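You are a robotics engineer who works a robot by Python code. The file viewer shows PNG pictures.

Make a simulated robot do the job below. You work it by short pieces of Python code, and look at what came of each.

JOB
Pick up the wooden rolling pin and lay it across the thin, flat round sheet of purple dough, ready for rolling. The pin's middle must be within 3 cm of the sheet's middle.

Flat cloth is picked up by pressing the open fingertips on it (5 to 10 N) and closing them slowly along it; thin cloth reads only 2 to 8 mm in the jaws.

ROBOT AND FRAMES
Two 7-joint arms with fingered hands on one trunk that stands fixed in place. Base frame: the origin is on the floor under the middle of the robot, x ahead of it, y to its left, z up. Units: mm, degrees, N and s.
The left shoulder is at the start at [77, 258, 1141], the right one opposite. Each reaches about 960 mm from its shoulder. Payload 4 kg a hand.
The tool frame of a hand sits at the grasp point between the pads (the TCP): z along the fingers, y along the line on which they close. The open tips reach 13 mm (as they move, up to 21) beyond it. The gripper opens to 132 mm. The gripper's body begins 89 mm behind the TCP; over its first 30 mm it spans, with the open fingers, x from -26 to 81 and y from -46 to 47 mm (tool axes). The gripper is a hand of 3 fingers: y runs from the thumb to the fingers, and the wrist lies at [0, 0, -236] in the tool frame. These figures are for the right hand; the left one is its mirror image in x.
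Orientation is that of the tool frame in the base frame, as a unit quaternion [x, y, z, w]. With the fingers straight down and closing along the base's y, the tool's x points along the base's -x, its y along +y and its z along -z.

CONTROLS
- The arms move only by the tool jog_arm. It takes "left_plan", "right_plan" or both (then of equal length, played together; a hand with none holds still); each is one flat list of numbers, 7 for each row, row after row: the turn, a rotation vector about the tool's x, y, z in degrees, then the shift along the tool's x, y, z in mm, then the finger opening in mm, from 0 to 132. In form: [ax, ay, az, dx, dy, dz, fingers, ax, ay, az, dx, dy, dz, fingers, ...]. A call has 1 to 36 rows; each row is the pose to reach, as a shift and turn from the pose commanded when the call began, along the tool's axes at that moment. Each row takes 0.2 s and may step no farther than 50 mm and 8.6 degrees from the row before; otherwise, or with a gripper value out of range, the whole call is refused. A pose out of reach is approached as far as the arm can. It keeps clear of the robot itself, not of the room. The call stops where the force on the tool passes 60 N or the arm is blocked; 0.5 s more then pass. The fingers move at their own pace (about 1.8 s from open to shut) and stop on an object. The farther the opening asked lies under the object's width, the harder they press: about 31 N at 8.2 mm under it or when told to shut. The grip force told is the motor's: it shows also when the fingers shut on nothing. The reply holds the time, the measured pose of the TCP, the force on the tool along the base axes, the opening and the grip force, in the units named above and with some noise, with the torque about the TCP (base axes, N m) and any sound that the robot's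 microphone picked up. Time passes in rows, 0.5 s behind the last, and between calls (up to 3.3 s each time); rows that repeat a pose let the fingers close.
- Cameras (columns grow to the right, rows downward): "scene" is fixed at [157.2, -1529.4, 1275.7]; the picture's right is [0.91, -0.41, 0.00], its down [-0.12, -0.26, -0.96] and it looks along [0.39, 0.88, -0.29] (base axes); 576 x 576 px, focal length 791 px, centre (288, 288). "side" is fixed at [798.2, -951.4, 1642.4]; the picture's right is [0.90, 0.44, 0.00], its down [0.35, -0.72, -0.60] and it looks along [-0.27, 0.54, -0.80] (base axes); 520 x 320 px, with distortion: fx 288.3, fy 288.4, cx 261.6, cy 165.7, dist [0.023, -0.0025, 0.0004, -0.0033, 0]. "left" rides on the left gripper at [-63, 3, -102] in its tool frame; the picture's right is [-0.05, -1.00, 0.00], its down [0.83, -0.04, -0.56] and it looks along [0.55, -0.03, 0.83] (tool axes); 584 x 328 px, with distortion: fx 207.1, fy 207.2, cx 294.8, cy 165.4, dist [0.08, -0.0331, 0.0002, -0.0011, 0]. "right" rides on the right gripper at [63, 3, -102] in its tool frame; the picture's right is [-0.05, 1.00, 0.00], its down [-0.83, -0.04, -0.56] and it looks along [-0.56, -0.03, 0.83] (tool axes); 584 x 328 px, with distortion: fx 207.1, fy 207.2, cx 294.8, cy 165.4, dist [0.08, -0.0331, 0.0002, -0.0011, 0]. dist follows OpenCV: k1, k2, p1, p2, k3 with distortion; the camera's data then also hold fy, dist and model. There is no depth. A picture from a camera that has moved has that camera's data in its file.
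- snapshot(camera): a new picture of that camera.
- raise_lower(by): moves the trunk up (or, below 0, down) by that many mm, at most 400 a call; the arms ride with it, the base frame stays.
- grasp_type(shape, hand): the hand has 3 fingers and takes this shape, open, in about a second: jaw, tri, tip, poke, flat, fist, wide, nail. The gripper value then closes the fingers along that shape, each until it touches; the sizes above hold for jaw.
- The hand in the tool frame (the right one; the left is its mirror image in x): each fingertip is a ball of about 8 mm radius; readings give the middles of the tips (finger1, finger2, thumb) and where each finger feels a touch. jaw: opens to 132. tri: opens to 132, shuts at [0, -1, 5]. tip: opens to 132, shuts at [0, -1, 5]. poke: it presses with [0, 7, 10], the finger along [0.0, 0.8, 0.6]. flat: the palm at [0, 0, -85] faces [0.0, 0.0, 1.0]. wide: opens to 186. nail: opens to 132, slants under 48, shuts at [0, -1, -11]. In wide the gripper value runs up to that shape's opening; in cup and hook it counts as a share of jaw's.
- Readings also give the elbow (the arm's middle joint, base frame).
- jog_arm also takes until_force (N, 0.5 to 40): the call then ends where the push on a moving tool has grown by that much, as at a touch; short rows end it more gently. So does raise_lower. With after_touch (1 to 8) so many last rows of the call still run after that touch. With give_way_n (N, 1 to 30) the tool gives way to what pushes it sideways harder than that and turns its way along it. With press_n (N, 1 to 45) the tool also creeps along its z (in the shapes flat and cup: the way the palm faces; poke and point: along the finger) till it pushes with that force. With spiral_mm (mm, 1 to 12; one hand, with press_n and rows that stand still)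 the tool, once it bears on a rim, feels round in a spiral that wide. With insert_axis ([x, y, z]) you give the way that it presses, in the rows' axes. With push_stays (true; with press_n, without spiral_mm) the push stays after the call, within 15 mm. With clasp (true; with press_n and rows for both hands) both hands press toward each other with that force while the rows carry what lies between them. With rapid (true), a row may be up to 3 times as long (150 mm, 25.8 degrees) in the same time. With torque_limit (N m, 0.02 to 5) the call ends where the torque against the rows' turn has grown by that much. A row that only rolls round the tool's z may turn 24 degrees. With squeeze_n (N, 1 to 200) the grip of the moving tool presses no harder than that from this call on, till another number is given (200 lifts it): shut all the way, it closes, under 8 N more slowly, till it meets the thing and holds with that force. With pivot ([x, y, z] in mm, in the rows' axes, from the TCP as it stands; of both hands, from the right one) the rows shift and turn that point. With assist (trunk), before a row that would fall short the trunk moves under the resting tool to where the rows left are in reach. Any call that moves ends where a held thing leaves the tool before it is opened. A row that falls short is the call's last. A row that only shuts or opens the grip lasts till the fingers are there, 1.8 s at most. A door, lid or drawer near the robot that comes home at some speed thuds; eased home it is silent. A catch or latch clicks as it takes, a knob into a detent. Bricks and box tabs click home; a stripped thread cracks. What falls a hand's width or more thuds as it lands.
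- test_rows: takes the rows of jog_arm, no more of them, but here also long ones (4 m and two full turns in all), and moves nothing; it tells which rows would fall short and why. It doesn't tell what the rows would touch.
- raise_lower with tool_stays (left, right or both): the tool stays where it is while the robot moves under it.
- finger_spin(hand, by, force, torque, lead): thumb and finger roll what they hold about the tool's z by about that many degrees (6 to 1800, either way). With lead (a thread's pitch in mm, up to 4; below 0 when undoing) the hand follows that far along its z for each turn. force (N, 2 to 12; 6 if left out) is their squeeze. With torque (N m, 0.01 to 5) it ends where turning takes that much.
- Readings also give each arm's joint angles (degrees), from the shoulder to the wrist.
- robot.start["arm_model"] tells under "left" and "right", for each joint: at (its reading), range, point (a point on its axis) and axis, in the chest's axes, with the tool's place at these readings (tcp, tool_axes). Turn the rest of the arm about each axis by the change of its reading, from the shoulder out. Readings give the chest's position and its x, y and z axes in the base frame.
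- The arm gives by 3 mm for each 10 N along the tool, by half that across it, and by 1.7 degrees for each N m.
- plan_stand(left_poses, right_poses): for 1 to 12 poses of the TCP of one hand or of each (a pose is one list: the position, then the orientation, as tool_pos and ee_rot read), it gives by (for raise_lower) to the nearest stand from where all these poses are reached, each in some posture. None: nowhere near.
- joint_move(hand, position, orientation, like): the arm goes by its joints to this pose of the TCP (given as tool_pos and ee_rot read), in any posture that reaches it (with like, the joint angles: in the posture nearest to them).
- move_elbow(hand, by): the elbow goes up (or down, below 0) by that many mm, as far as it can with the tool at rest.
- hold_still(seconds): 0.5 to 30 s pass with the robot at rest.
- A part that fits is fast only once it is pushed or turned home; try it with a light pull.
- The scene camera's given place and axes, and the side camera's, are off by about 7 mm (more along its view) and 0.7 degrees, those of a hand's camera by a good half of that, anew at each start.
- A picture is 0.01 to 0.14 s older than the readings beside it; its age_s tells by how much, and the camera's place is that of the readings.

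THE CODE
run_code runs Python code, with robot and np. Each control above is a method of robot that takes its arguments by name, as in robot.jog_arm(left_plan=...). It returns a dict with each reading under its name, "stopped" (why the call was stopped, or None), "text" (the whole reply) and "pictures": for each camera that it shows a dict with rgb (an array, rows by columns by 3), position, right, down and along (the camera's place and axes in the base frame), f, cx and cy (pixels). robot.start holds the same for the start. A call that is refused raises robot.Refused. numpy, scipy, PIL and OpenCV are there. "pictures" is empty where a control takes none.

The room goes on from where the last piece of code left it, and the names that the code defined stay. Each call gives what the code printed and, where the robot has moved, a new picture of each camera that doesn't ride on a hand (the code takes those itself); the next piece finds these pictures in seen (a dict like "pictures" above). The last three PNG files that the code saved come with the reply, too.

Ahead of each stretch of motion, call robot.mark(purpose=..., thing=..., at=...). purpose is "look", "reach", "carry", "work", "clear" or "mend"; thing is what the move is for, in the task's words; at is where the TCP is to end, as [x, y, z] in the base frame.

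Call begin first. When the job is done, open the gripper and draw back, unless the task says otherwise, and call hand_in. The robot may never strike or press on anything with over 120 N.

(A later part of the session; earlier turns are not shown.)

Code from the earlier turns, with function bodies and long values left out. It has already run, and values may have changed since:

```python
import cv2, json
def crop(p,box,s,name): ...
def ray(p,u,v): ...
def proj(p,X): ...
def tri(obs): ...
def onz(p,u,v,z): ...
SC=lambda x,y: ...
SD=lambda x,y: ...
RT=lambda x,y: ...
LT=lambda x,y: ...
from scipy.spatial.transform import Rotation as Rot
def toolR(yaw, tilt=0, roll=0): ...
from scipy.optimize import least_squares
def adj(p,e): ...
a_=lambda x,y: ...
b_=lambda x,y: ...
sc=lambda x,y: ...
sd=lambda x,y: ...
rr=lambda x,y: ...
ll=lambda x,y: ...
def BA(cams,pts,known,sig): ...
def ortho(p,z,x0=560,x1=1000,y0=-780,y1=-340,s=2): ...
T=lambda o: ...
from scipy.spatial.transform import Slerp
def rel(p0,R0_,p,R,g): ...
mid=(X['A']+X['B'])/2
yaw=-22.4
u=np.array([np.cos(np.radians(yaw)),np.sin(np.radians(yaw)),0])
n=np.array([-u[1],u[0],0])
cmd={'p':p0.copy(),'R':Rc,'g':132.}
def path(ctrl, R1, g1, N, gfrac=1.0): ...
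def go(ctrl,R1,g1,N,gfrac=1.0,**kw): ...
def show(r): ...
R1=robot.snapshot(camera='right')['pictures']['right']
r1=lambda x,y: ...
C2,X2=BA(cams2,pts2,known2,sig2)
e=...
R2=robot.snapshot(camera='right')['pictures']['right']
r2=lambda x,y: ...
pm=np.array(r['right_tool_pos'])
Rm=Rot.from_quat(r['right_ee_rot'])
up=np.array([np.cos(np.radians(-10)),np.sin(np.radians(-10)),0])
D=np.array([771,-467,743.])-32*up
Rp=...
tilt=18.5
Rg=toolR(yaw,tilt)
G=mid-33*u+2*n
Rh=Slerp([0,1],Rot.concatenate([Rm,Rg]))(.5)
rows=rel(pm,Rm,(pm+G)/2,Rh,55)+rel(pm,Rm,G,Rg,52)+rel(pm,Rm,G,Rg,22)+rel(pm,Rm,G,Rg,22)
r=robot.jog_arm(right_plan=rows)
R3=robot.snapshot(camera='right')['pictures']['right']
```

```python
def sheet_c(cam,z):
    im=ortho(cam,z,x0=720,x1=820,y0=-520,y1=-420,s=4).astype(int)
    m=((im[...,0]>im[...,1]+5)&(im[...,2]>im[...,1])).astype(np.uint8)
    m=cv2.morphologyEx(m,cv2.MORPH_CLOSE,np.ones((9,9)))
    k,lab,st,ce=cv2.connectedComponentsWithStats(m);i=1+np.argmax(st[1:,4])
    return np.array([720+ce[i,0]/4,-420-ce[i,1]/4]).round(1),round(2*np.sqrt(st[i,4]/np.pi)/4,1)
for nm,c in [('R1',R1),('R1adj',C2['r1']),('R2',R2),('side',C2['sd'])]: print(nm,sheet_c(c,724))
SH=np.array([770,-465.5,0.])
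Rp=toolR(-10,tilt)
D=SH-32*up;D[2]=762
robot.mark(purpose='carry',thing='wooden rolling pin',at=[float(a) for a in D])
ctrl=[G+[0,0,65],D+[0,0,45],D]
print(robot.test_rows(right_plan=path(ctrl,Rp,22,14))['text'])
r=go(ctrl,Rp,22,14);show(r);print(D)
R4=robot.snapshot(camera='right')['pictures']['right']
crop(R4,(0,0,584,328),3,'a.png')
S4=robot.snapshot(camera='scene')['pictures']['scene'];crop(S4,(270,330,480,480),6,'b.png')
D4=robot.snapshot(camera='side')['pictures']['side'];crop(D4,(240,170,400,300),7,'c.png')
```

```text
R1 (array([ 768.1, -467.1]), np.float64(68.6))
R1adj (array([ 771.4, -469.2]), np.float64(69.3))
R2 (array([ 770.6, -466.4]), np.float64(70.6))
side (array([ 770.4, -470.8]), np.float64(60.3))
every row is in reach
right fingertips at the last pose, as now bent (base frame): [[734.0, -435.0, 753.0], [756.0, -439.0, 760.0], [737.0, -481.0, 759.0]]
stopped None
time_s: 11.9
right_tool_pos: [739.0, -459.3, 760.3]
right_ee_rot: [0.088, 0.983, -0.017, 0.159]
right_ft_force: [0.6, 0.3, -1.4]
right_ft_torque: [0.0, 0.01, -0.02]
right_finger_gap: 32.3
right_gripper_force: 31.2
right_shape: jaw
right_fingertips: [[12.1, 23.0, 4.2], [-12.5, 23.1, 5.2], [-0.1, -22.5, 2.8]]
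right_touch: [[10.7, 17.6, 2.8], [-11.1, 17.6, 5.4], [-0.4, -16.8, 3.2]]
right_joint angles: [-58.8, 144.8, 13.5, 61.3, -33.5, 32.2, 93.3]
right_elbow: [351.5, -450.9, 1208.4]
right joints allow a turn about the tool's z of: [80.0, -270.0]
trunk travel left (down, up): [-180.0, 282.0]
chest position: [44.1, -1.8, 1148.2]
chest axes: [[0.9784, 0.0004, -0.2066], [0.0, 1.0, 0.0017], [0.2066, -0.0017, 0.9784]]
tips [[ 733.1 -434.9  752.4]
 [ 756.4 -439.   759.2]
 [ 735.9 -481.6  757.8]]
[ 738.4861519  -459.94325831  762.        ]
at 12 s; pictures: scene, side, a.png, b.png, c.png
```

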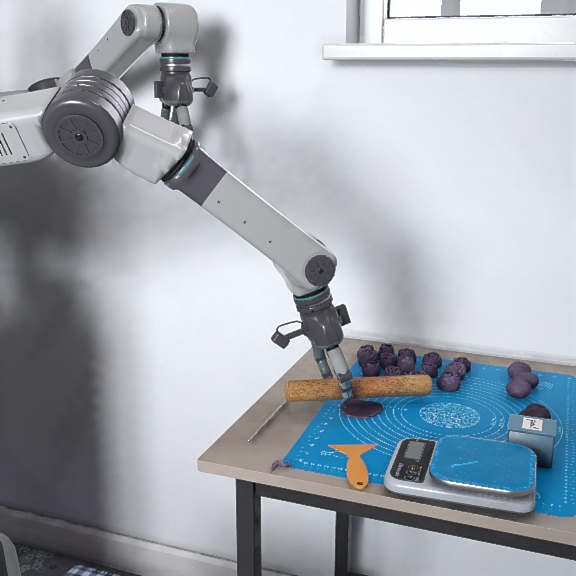

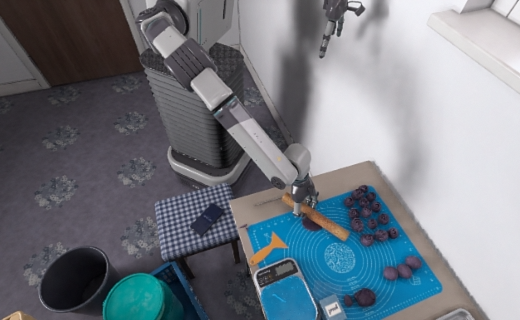

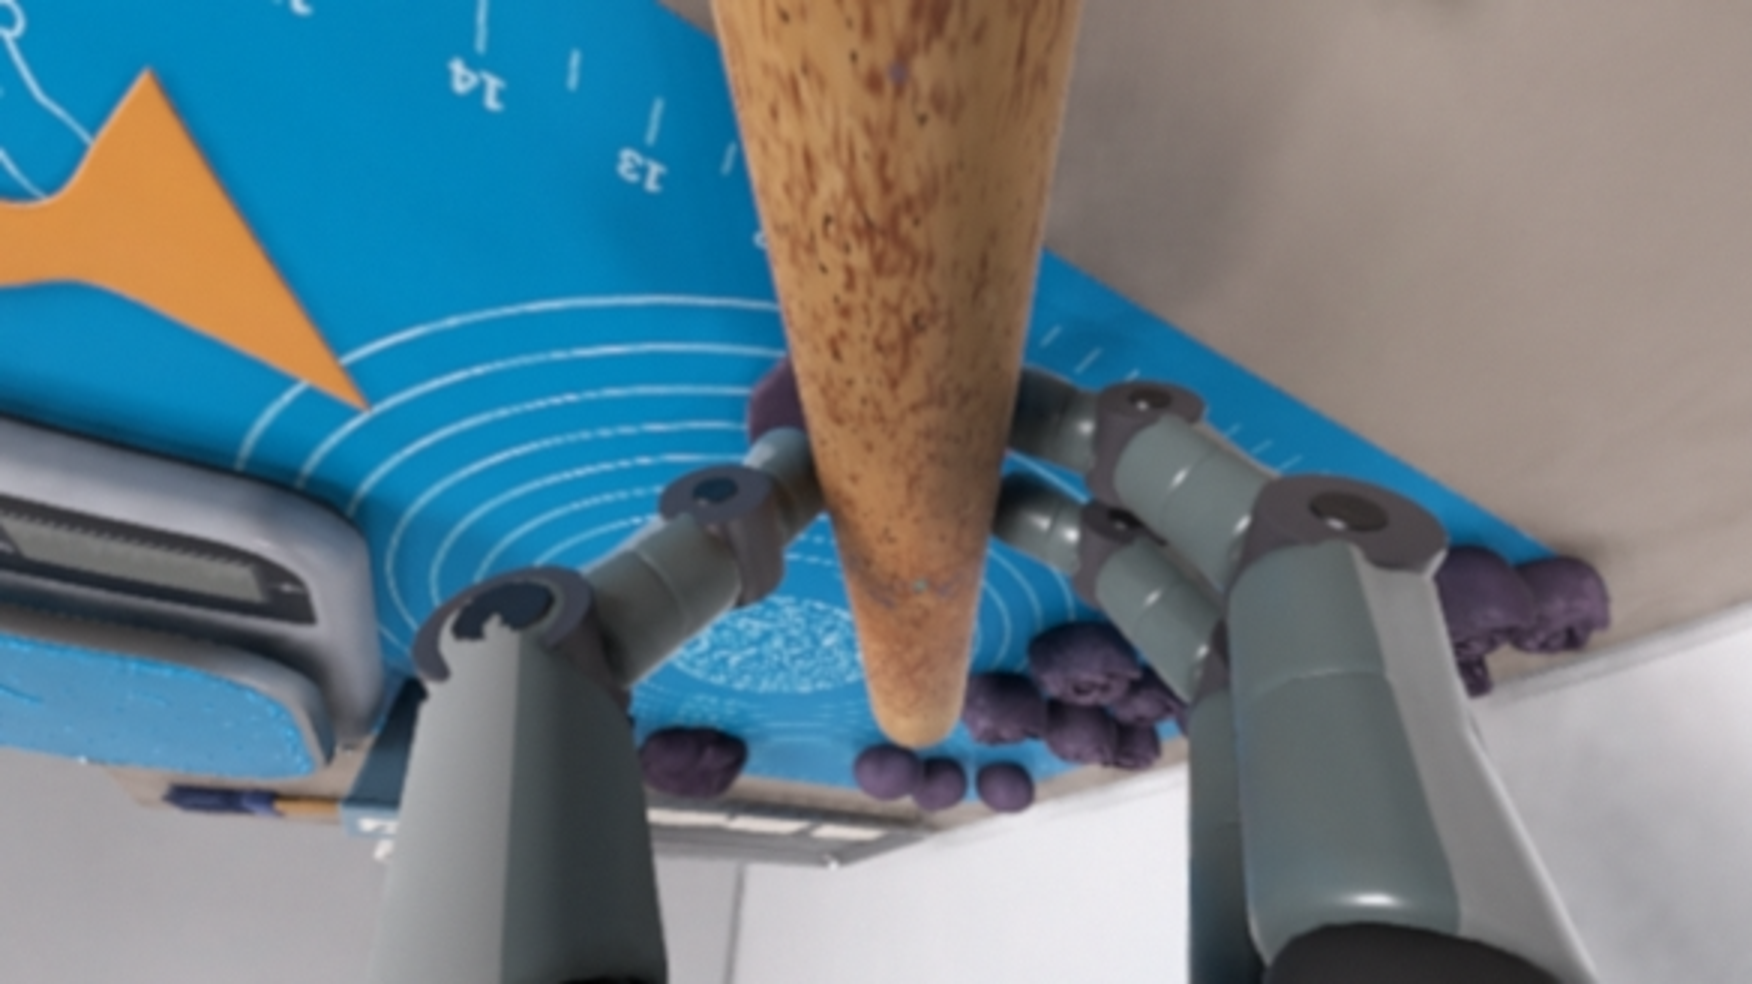

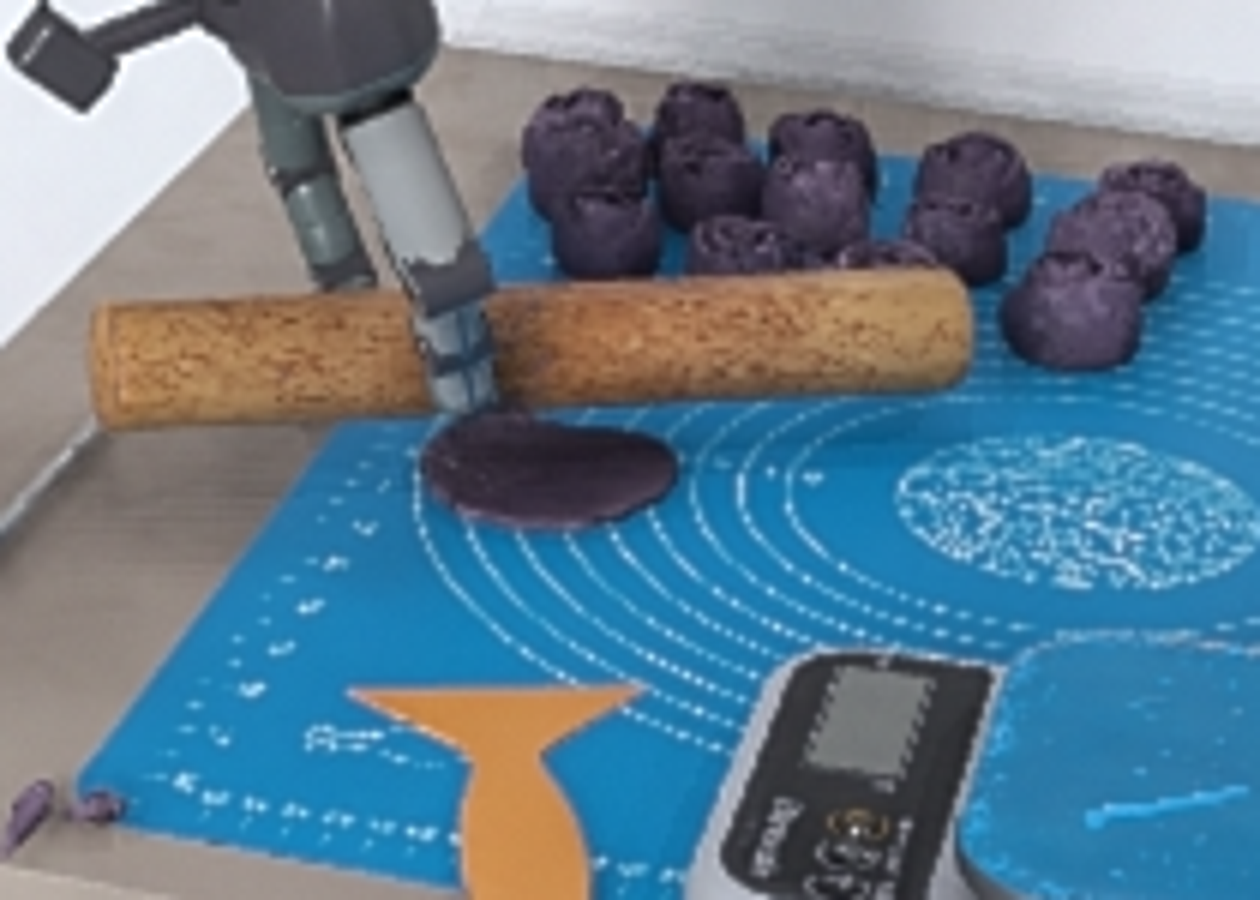

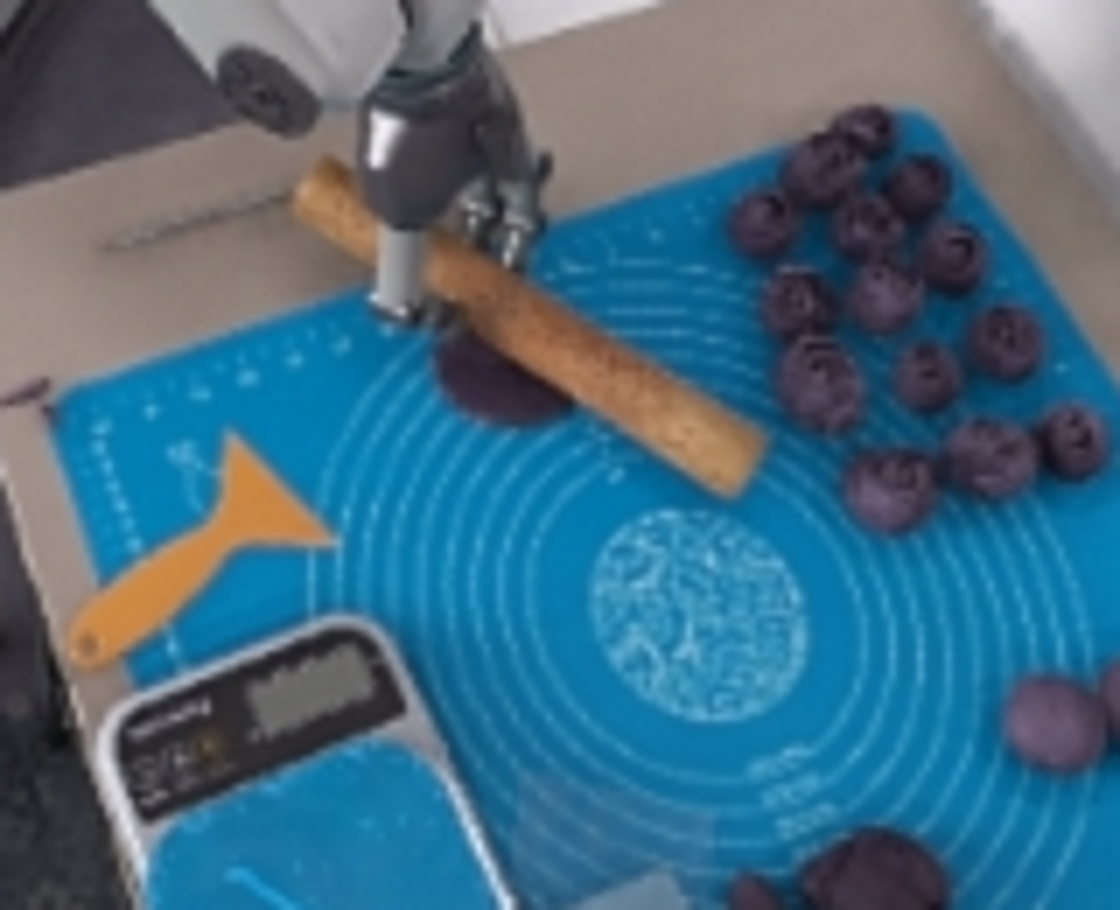

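```python
s4=lambda x,y:(C2['sc'],270+x/6,330+y/6); d4=lambda x,y:(C2['sd'],240+x/7,170+y/7)
A4=tri([s4(103,367),d4(310,183)]);B4=tri([s4(957,330),d4(750,467)])
print(A4,B4);d=B4[0]-A4[0];print('mid',(A4[0]+B4[0])/2,'pitch',np.degrees(np.arcsin(d[2]/np.linalg.norm(d))),'yaw',np.degrees(np.arctan2(d[1],d[0])))
# axis from the silhouette in the hand camera
def axis_from(cam,Lp,Rp_,rad=17.7):
    ns=[]
    for E in (Lp,Rp_):
        Dm=np.array([ray(cam,x/3,y/3)[1] for x,y in E]);ns.append(np.linalg.svd(Dm)[2][-1])
    a=np.cross(*ns);a/=np.linalg.norm(a)
    if a[0]<0:a=-a
    return np.degrees(np.arcsin(a[2])).round(2),np.degrees(np.arctan2(a[1],a[0])).round(2)
def edges(cam,rows_):
    im=cam['rgb'].astype(float);L=[];Rr=[]
    for y in rows_:
        w=im[y,:,0]-im[y,:,2];c=300
        wood=w[c-3:c+3].mean()
        out=[]
        for sg in (-1,1):
            x=c
            while w[x]>0 and 0<x<583:x+=sg
            out.append(x+.5-sg*(0-w[x])/(w[x-sg]-w[x]))
        L.append((out[0]*3,(y+.5)*3));Rr.append((out[1]*3,(y+.5)*3))
    return L,Rr
ys=[88,92,96,104,108,112,188,192,196,200]
for nm,c in [('R2',R2),('R3',R3),('R4',R4)]:
    print(nm,axis_from(c,*edges(c,ys)))
```

```text
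(array([ 648.6, -441.4,  763.3]), [0.3, 0.3]) (array([ 893.3, -483.5,  749.3]), [1.5, 1.5])
mid [ 770.95 -462.45  756.3 ] pitch -3.227176818600227 yaw -9.762019307981998
R2 (np.float64(-31.56), np.float64(-16.15))
R3 (np.float64(-29.61), np.float64(-14.86))
R4 (np.float64(-5.09), np.float64(-10.03))
at 12 s; pictures: none, as the robot has not moved
```

```python
Rq=toolR(-10,22);E=cmd['p']+[-0.5,-3.5,0];E[2]=749.5
robot.mark(purpose='carry',thing='wooden rolling pin',at=[float(E[0]),float(E[1]),744.])
rows=path([E],Rq,22,5)
for k in range(1,10): rows+=rel(cmd['p'],cmd['R'],E-[0,0,1.1*k],Rq,22)
print(robot.test_rows(right_plan=rows)['text'])
r=robot.jog_arm(right_plan=rows,until_force=2.5);show(r)
cmd.update(p=np.array(r['right_tool_pos']),R=Rot.from_quat(r['right_ee_rot']))
R5=robot.snapshot(camera='right')['pictures']['right']
crop(R5,(0,0,584,328),3,'a.png')
S5=robot.snapshot(camera='scene')['pictures']['scene'];crop(S5,(270,330,480,480),6,'b.png')
D5=robot.snapshot(camera='side')['pictures']['side'];crop(D5,(240,170,400,300),7,'c.png')
```

```text
every row is in reach
right fingertips at the last pose, as now bent (base frame): [[734.0, -439.0, 731.0], [756.0, -443.0, 739.0], [736.0, -485.0, 736.0]]
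stopped stopped in row 11 (right hand): the force on the tool changed by as much as was asked; the commanded pose now lies on the row's line, as far along as the tool got
time_s: 14.7
right_tool_pos: [737.4, -462.7, 742.7]
right_ee_rot: [0.087, 0.978, -0.017, 0.189]
right_ft_force: [-0.1, 0.3, -0.2]
right_ft_torque: [0.01, 0.01, 0.01]
right_finger_gap: 21.8
right_gripper_force: 0.2
right_shape: jaw
right_fingertips: [[11.5, 19.3, 5.3], [-12.5, 21.1, 6.4], [0.2, -24.4, 5.8]]
right_touch: [-, [-11.3, 12.9, 2.8], [-2.7, -18.1, 2.9]]
right_joint angles: [-60.0, 143.9, 13.0, 63.3, -34.6, 25.4, 94.0]
right_elbow: [349.6, -452.3, 1200.2]
right joints allow a turn about the tool's z of: [80.0, -270.0]
trunk travel left (down, up): [-181.0, 281.0]
chest position: [44.1, -1.8, 1148.2]
chest axes: [[0.9784, 0.0004, -0.2066], [0.0, 1.0, 0.0018], [0.2066, -0.0017, 0.9784]]
stopped in row 11 (right hand): the force on the tool changed by as much as was asked; the commanded pose now lies on the row's line, as far along as the tool got
tips [[ 732.2 -442.2  733.5]
 [ 754.9 -444.4  741.4]
 [ 735.  -487.1  737.3]]
at 15 s; pictures: scene, side, a.png, b.png, c.png
```

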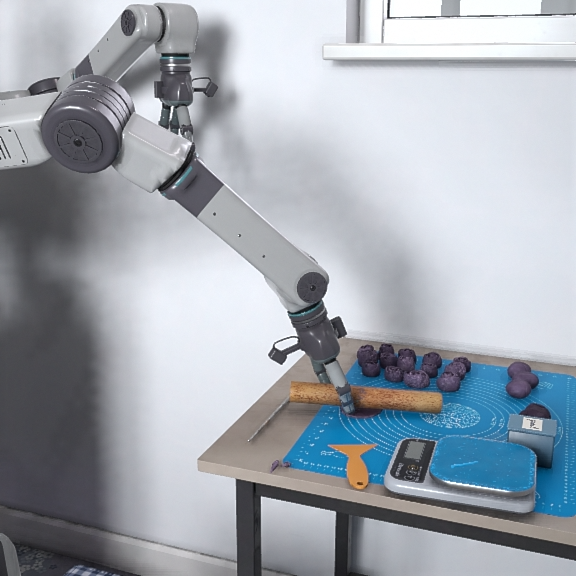

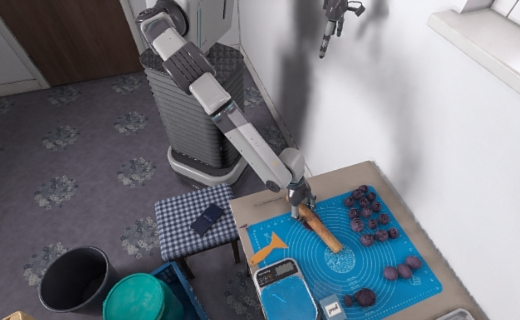

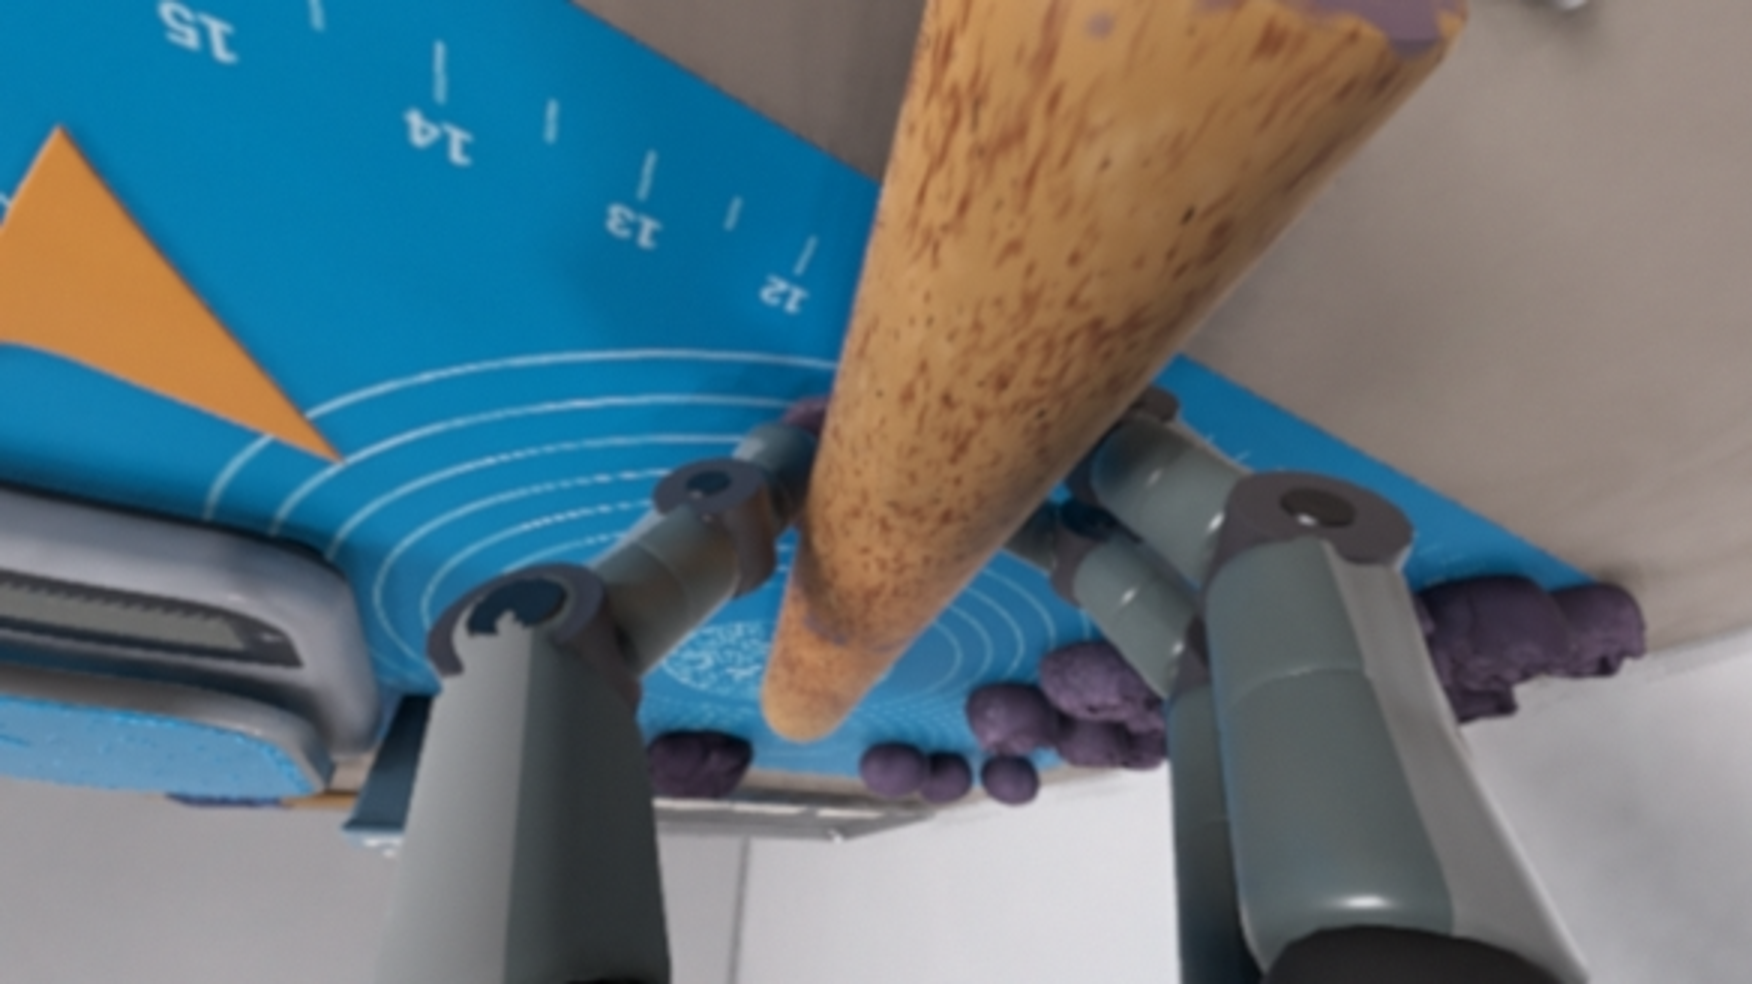

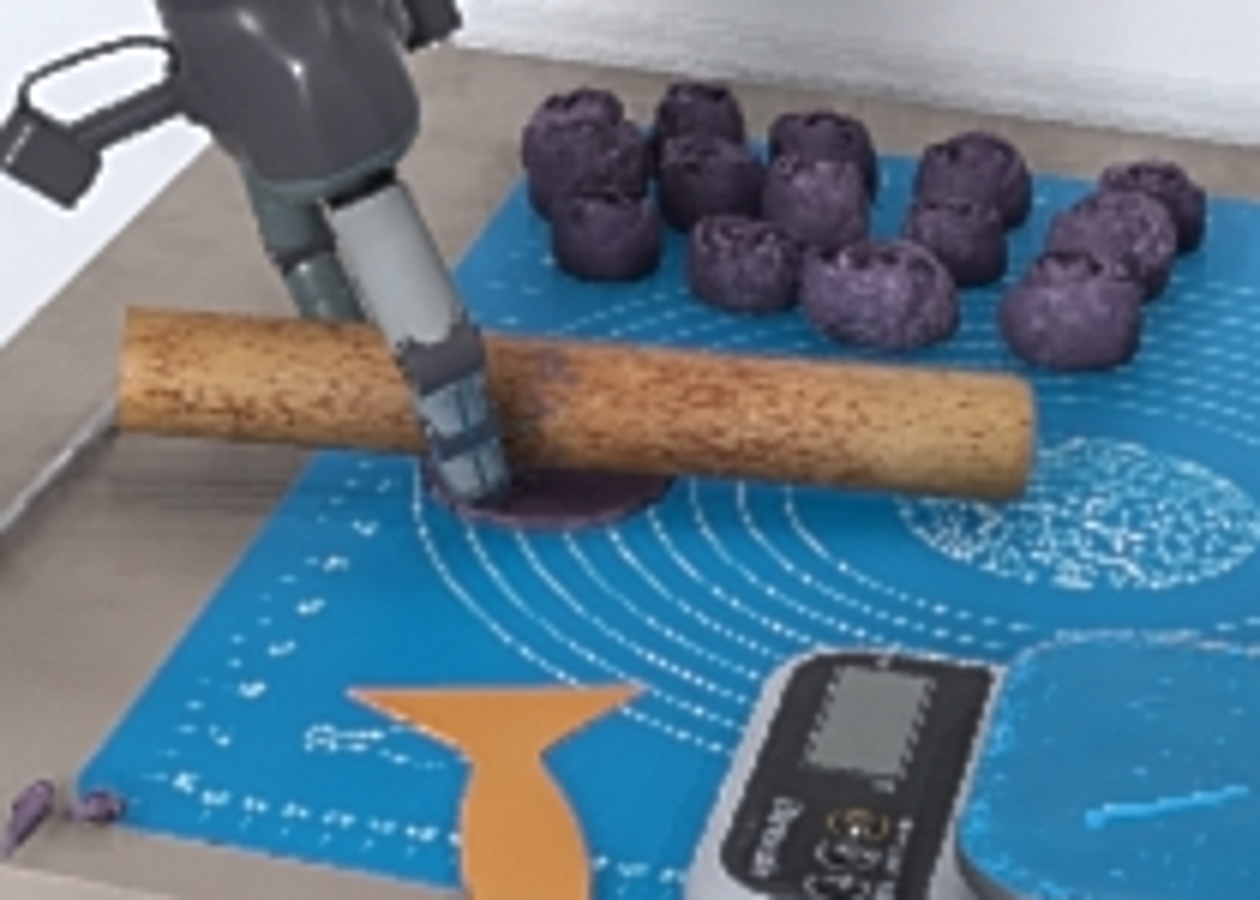

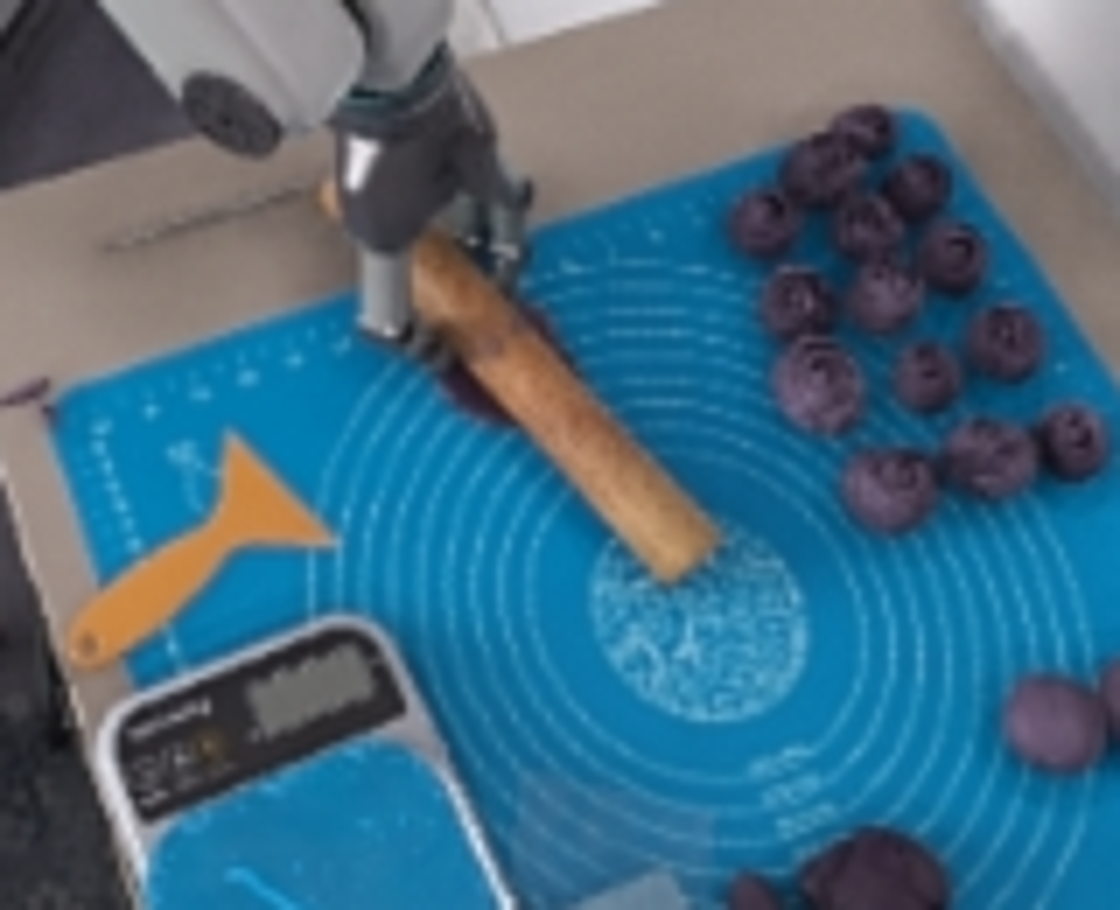

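```python
S6=robot.snapshot(camera='scene')['pictures']['scene'];R6=robot.snapshot(camera='right')['pictures']['right']
print('change',np.abs(cv2.blur(S6['rgb'],(3,3)).astype(int)-cv2.blur(S5['rgb'],(3,3)))[370:420,280:450].max())
# fit the cylinder to silhouette points in three cameras
sil=[(C2['sc'],270+x/6,330+y/6) for x,y in [(130,308),(250,314),(560,339),(700,351),(850,362),(990,374),(125,431),(250,441),(400,455),(700,476),(850,487),(990,498)]]
sil+=[(C2['sd'],240+x/7,170+y/7) for x,y in [(478,380),(560,467),(655,570),(545,340),(630,437),(712,525)]]
sil+=[(R5,x/3,y/3) for x,y in [(920,20),(880,190),(838,370),(790,580),(768,670),(1430,65),(1300,215),(1170,355),(990,555),(880,675)]]
def fitcyl(sil,endobs,x0,L=251):
    def ax(x):
        return np.array([np.cos(np.radians(x[4]))*np.cos(np.radians(x[3])),np.cos(np.radians(x[4]))*np.sin(np.radians(x[3])),np.sin(np.radians(x[4]))])
    def f(x):
        a=ax(x);o_=[]
        for c,uu,vv in sil:
            o,d=ray(c,uu,vv);m=np.cross(a,d);m/=np.linalg.norm(m);o_.append(abs((x[:3]-o)@m)-17.7)
        for sg,(c,uu,vv) in endobs:
            o,d=ray(c,uu,vv);o_+=list(.7*np.cross(x[:3]+sg*L/2*a-o,d))
        return o_
    s=least_squares(f,x0);return s.x,ax(s.x),np.abs(s.fun).max()
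x,a,er=fitcyl(sil,[(-1,s4(122,370)),(1,s4(1026,437)),(1,d4(695,558))],[770,-470,745,-24,-4])
print(x.round(1),er,'ends',(x[:3]-125*a).round(1),(x[:3]+125*a).round(1))
TT=Rot.from_quat(r['right_ee_rot']).apply(r['right_fingertips'])+r['right_tool_pos']
nn=np.cross([0,0,1],a);nn/=np.linalg.norm(nn);ww=np.cross(a,nn)
for t in list(TT)+[np.array([770,-467.5,724]),cmd['p']]: print([round(float((t-x[:3])@k),1) for k in (a,nn,ww)])
crop(S6,(300,360,400,430),12,'a.png')
```

```text
change 3
[ 773.1 -476.2  744.9  -26.3   -3.9] 2.777355378619422 ends [ 661.3 -420.8  753.4] [ 884.9 -531.5  736.5]
[-50.8, 12.3, -14.9]
[-30.1, 20.4, -5.6]
[-28.7, -26.7, -9.7]
[-5.2, 6.4, -21.3]
[-37.7, -3.8, -4.8]
at 15 s; pictures: a.png
```

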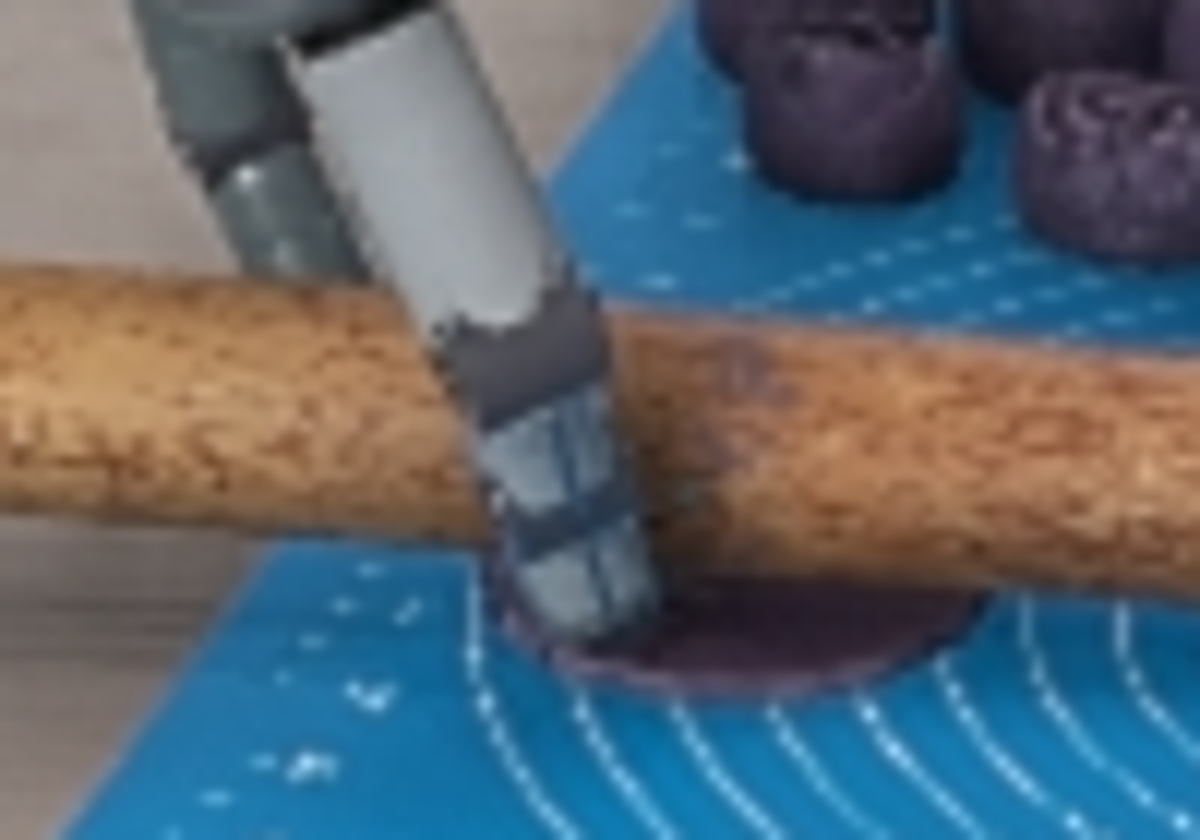

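```python
npl=np.array([-up[1],up[0],0])
E=cmd['p']+4*npl
robot.mark(purpose='clear',thing='wooden rolling pin',at=[float(a) for a in E])
rows=[]
gs=[25.2,28.4,31.6,34.8,38,41.2,44.4,47.6,51]
for i,g in enumerate(gs): rows+=rel(cmd['p'],cmd['R'],cmd['p']+4*npl*min(1,(i+1)/6),cmd['R'],g)
r=robot.jog_arm(right_plan=rows);show(r);cmd.update(p=E,g=51.)
R7=robot.snapshot(camera='right')['pictures']['right']
crop(R7,(0,0,584,328),3,'a.png')
S7=robot.snapshot(camera='scene')['pictures']['scene'];crop(S7,(270,330,480,480),6,'b.png')
D7=robot.snapshot(camera='side')['pictures']['side'];crop(D7,(240,170,400,300),7,'c.png')
```

```text
stopped None
time_s: 17.1
right_tool_pos: [739.0, -459.7, 742.7]
right_ee_rot: [0.087, 0.978, -0.018, 0.19]
right_ft_force: [0.5, -0.3, -0.1]
right_mean force: [-0.16, -0.1, 0.03]
right_ft_torque: [0.02, 0.0, 0.0]
right_finger_gap: 50.4
right_gripper_force: 0.1
right_shape: jaw
right_fingertips: [[12.0, 32.8, 5.1], [-12.5, 32.9, 5.6], [-0.2, -33.9, 4.4]]
right_joint angles: [-60.0, 144.3, 12.9, 63.3, -34.5, 25.3, 94.4]
right_elbow: [352.5, -451.5, 1201.8]
right joints allow a turn about the tool's z of: [80.0, -270.0]
trunk travel left (down, up): [-181.0, 281.0]
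chest position: [43.9, -1.7, 1148.2]
chest axes: [[0.9785, 0.0003, -0.2064], [0.0, 1.0, 0.0016], [0.2064, -0.0016, 0.9785]]
tips [[ 735.7 -425.8  733.4]
 [ 758.3 -429.7  742.1]
 [ 734.8 -493.4  738.8]]
at 17 s; pictures: scene, side, a.png, b.png, c.png
```

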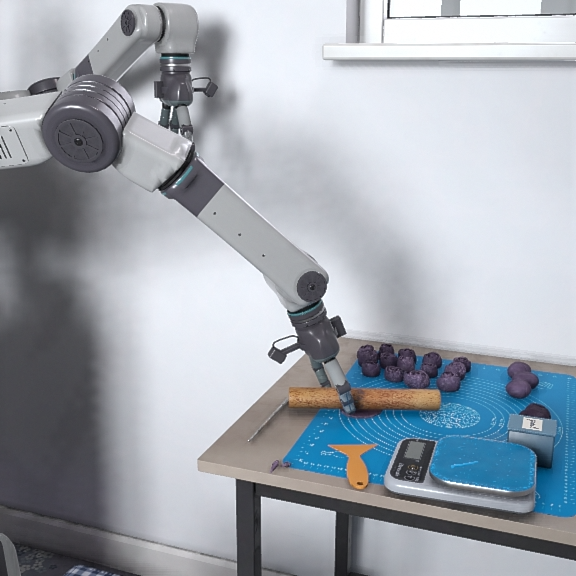

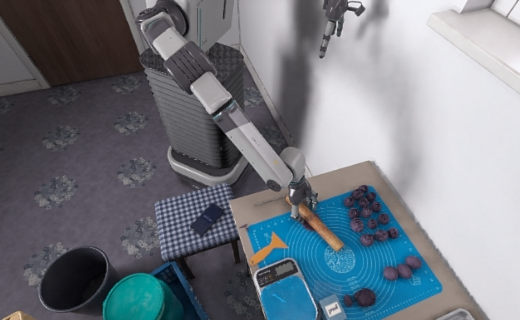

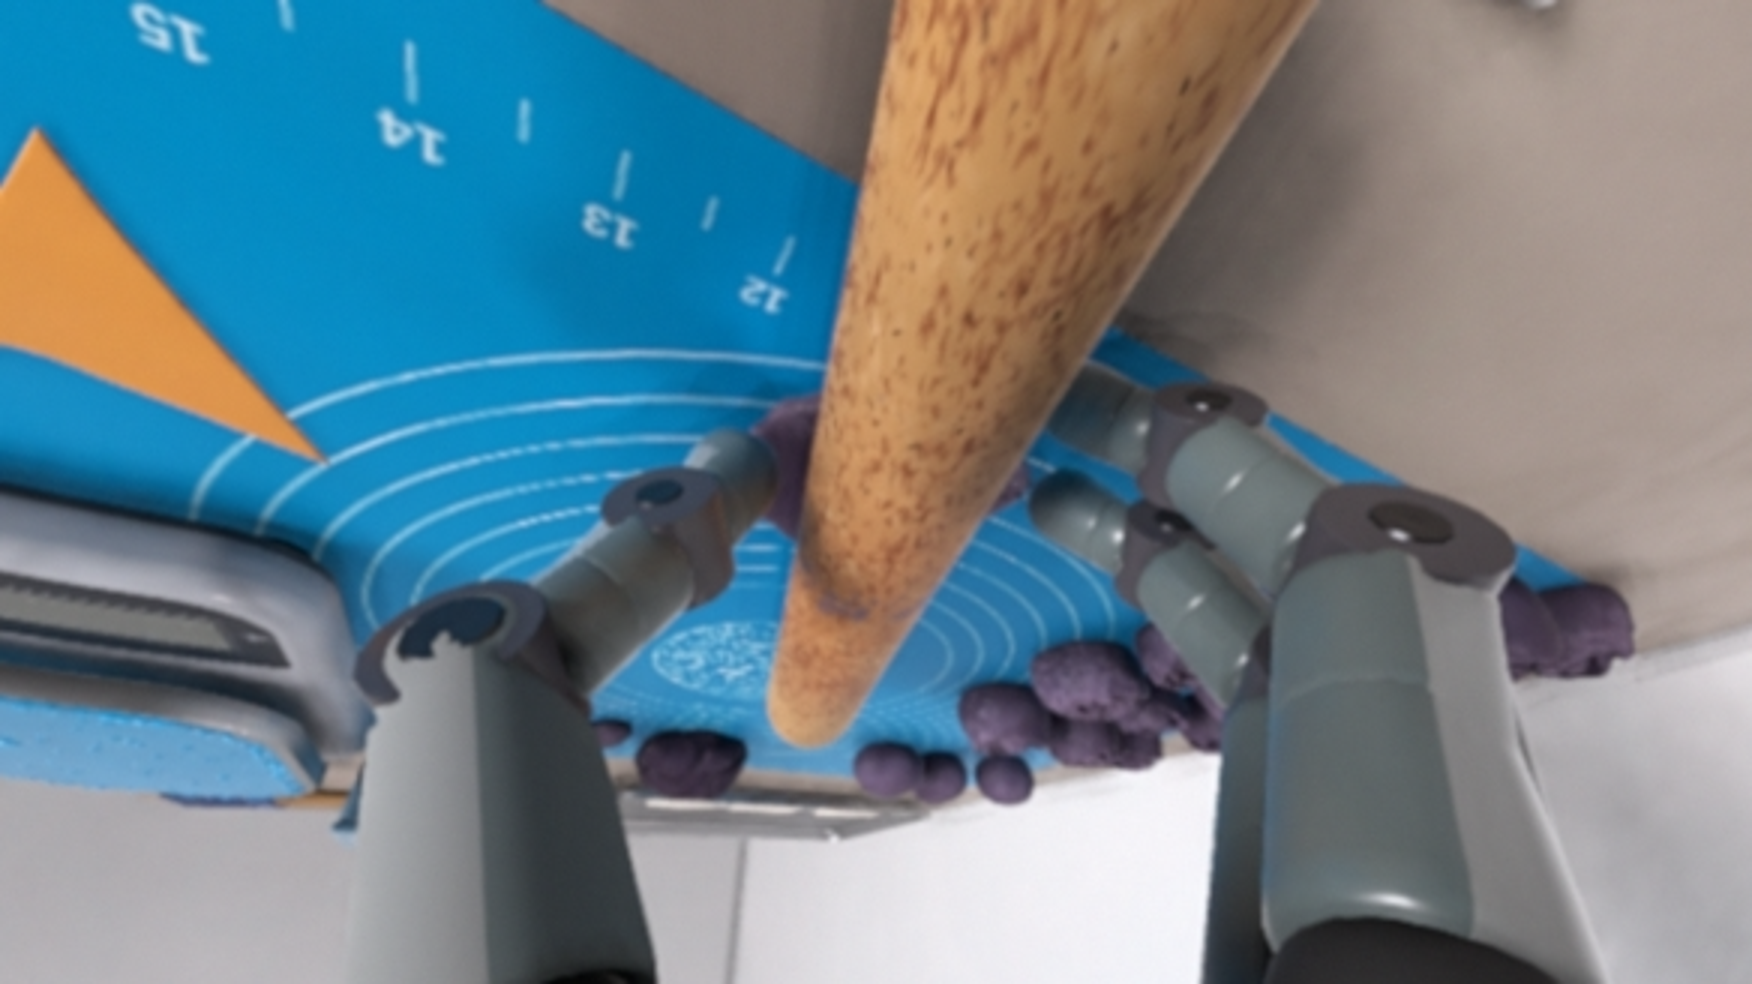

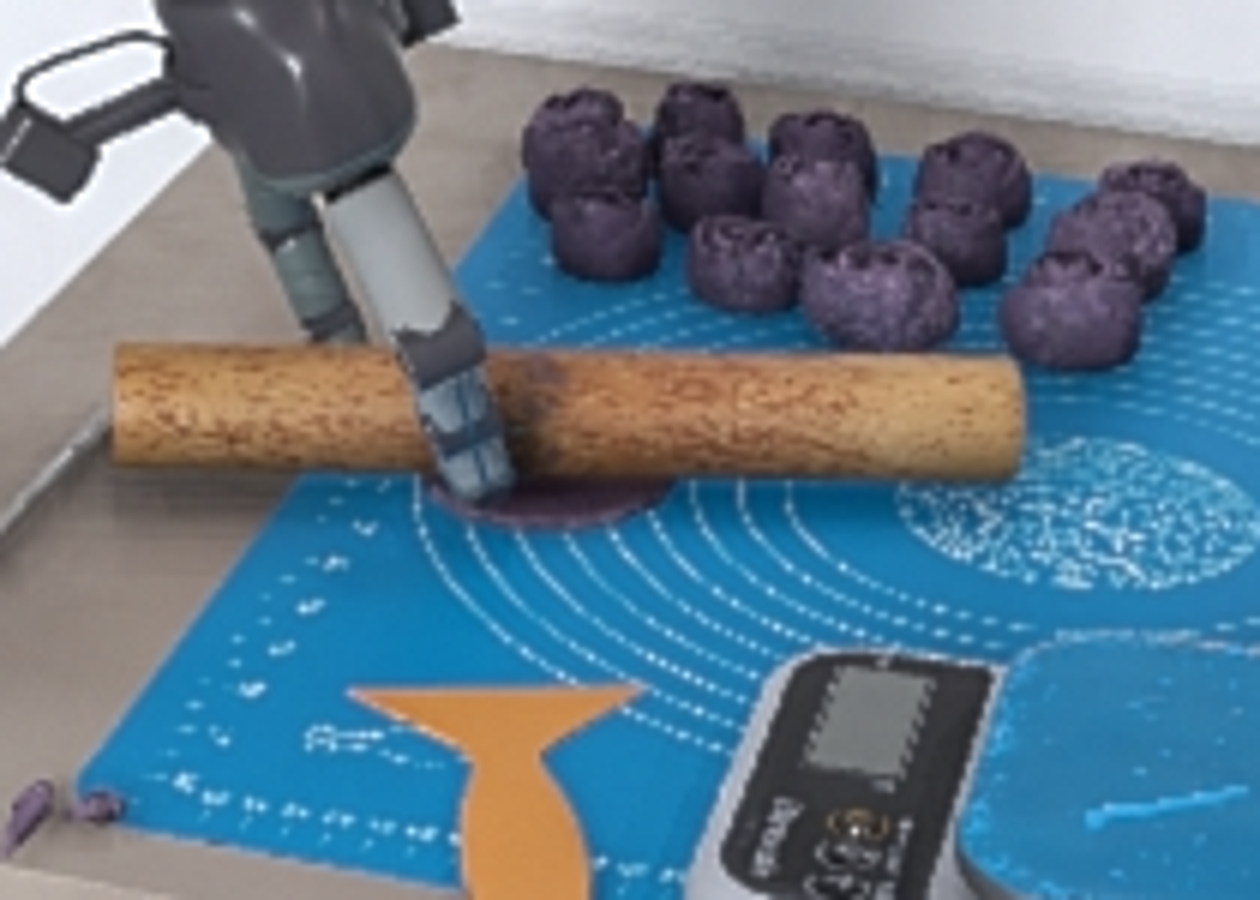

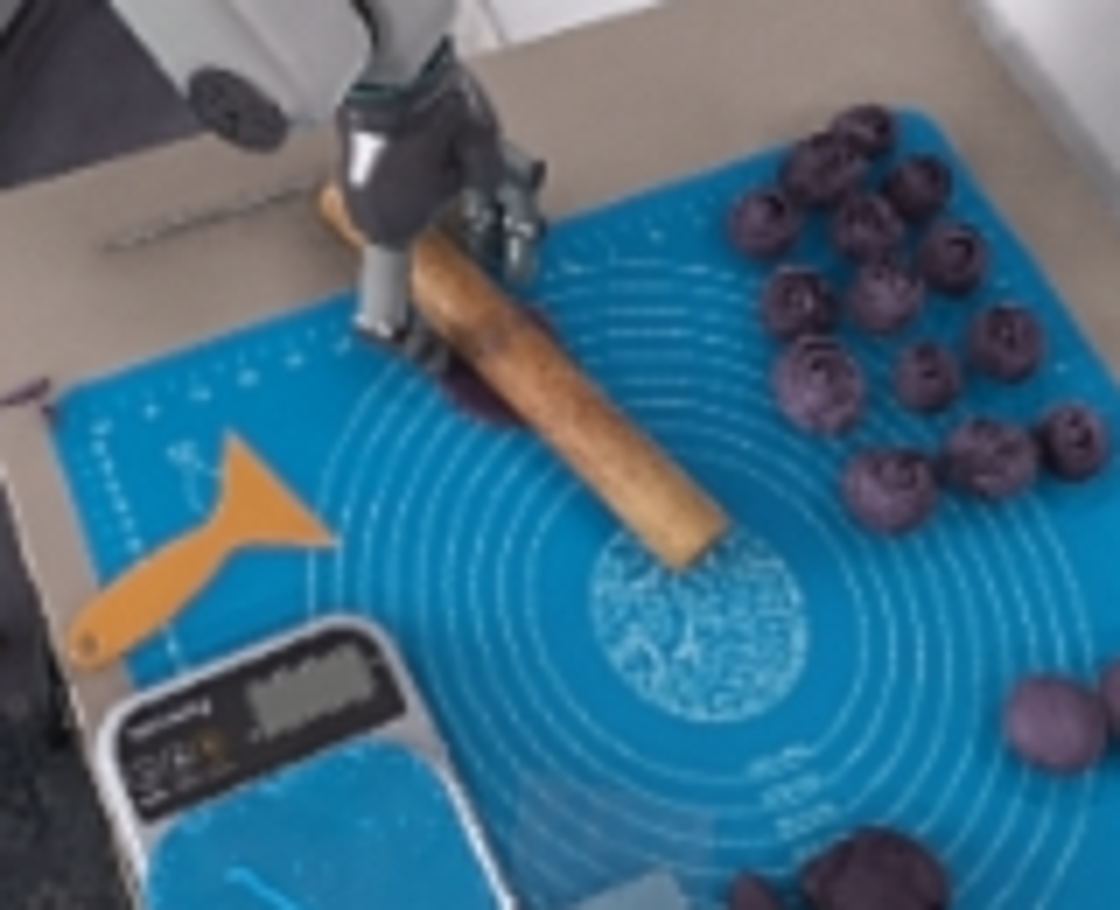

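```python
E=cmd['p']+np.array([-95,0,165.])
robot.mark(purpose='clear',thing='wooden rolling pin',at=[float(a) for a in E])
cmd['g']=64.
rows=rel(cmd['p'],cmd['R'],cmd['p'],cmd['R'],64)+path([cmd['p']+[0,0,110],E],cmd['R'],100,10)
print(robot.test_rows(right_plan=rows)['text'])
r=robot.jog_arm(right_plan=rows);show(r);cmd.update(p=E,g=100.)
R8=robot.snapshot(camera='right')['pictures']['right']
crop(R8,(0,0,584,328),3,'a.png')
S8=robot.snapshot(camera='scene')['pictures']['scene'];crop(S8,(270,330,480,480),6,'b.png')
D8=robot.snapshot(camera='side')['pictures']['side'];crop(D8,(240,170,400,300),7,'c.png')
```

```text
every row is in reach
right fingertips at the last pose, as now bent (base frame): [[641.0, -424.0, 899.0], [663.0, -428.0, 908.0], [640.0, -492.0, 905.0]]
stopped None
time_s: 20.2
right_tool_pos: [644.4, -457.3, 907.7]
right_ee_rot: [0.088, 0.978, -0.018, 0.19]
right_ft_force: [0.4, 0.1, 0.3]
right_ft_torque: [-0.01, -0.02, 0.0]
right_finger_gap: 96.6
right_gripper_force: 0.0
right_shape: jaw
right_fingertips: [[11.6, 57.7, 5.2], [-12.5, 56.6, 6.1], [0.3, -58.8, 3.8]]
right_joint angles: [-22.1, 134.2, 2.9, 91.3, -56.6, 36.2, 109.9]
right_elbow: [235.8, -499.8, 1321.9]
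right joints allow a turn about the tool's z of: [80.0, -290.0]
trunk travel left (down, up): [-181.0, 281.0]
chest position: [43.2, -1.3, 1148.5]
chest axes: [[0.9785, 0.0004, -0.2061], [0.0, 1.0, 0.0018], [0.2061, -0.0018, 0.9785]]
tips [[ 646.1 -399.   898.4]
 [ 668.2 -404.1  906.6]
 [ 635.  -515.4  904.2]]
at 20 s; pictures: scene, side, a.png, b.png, c.png
```

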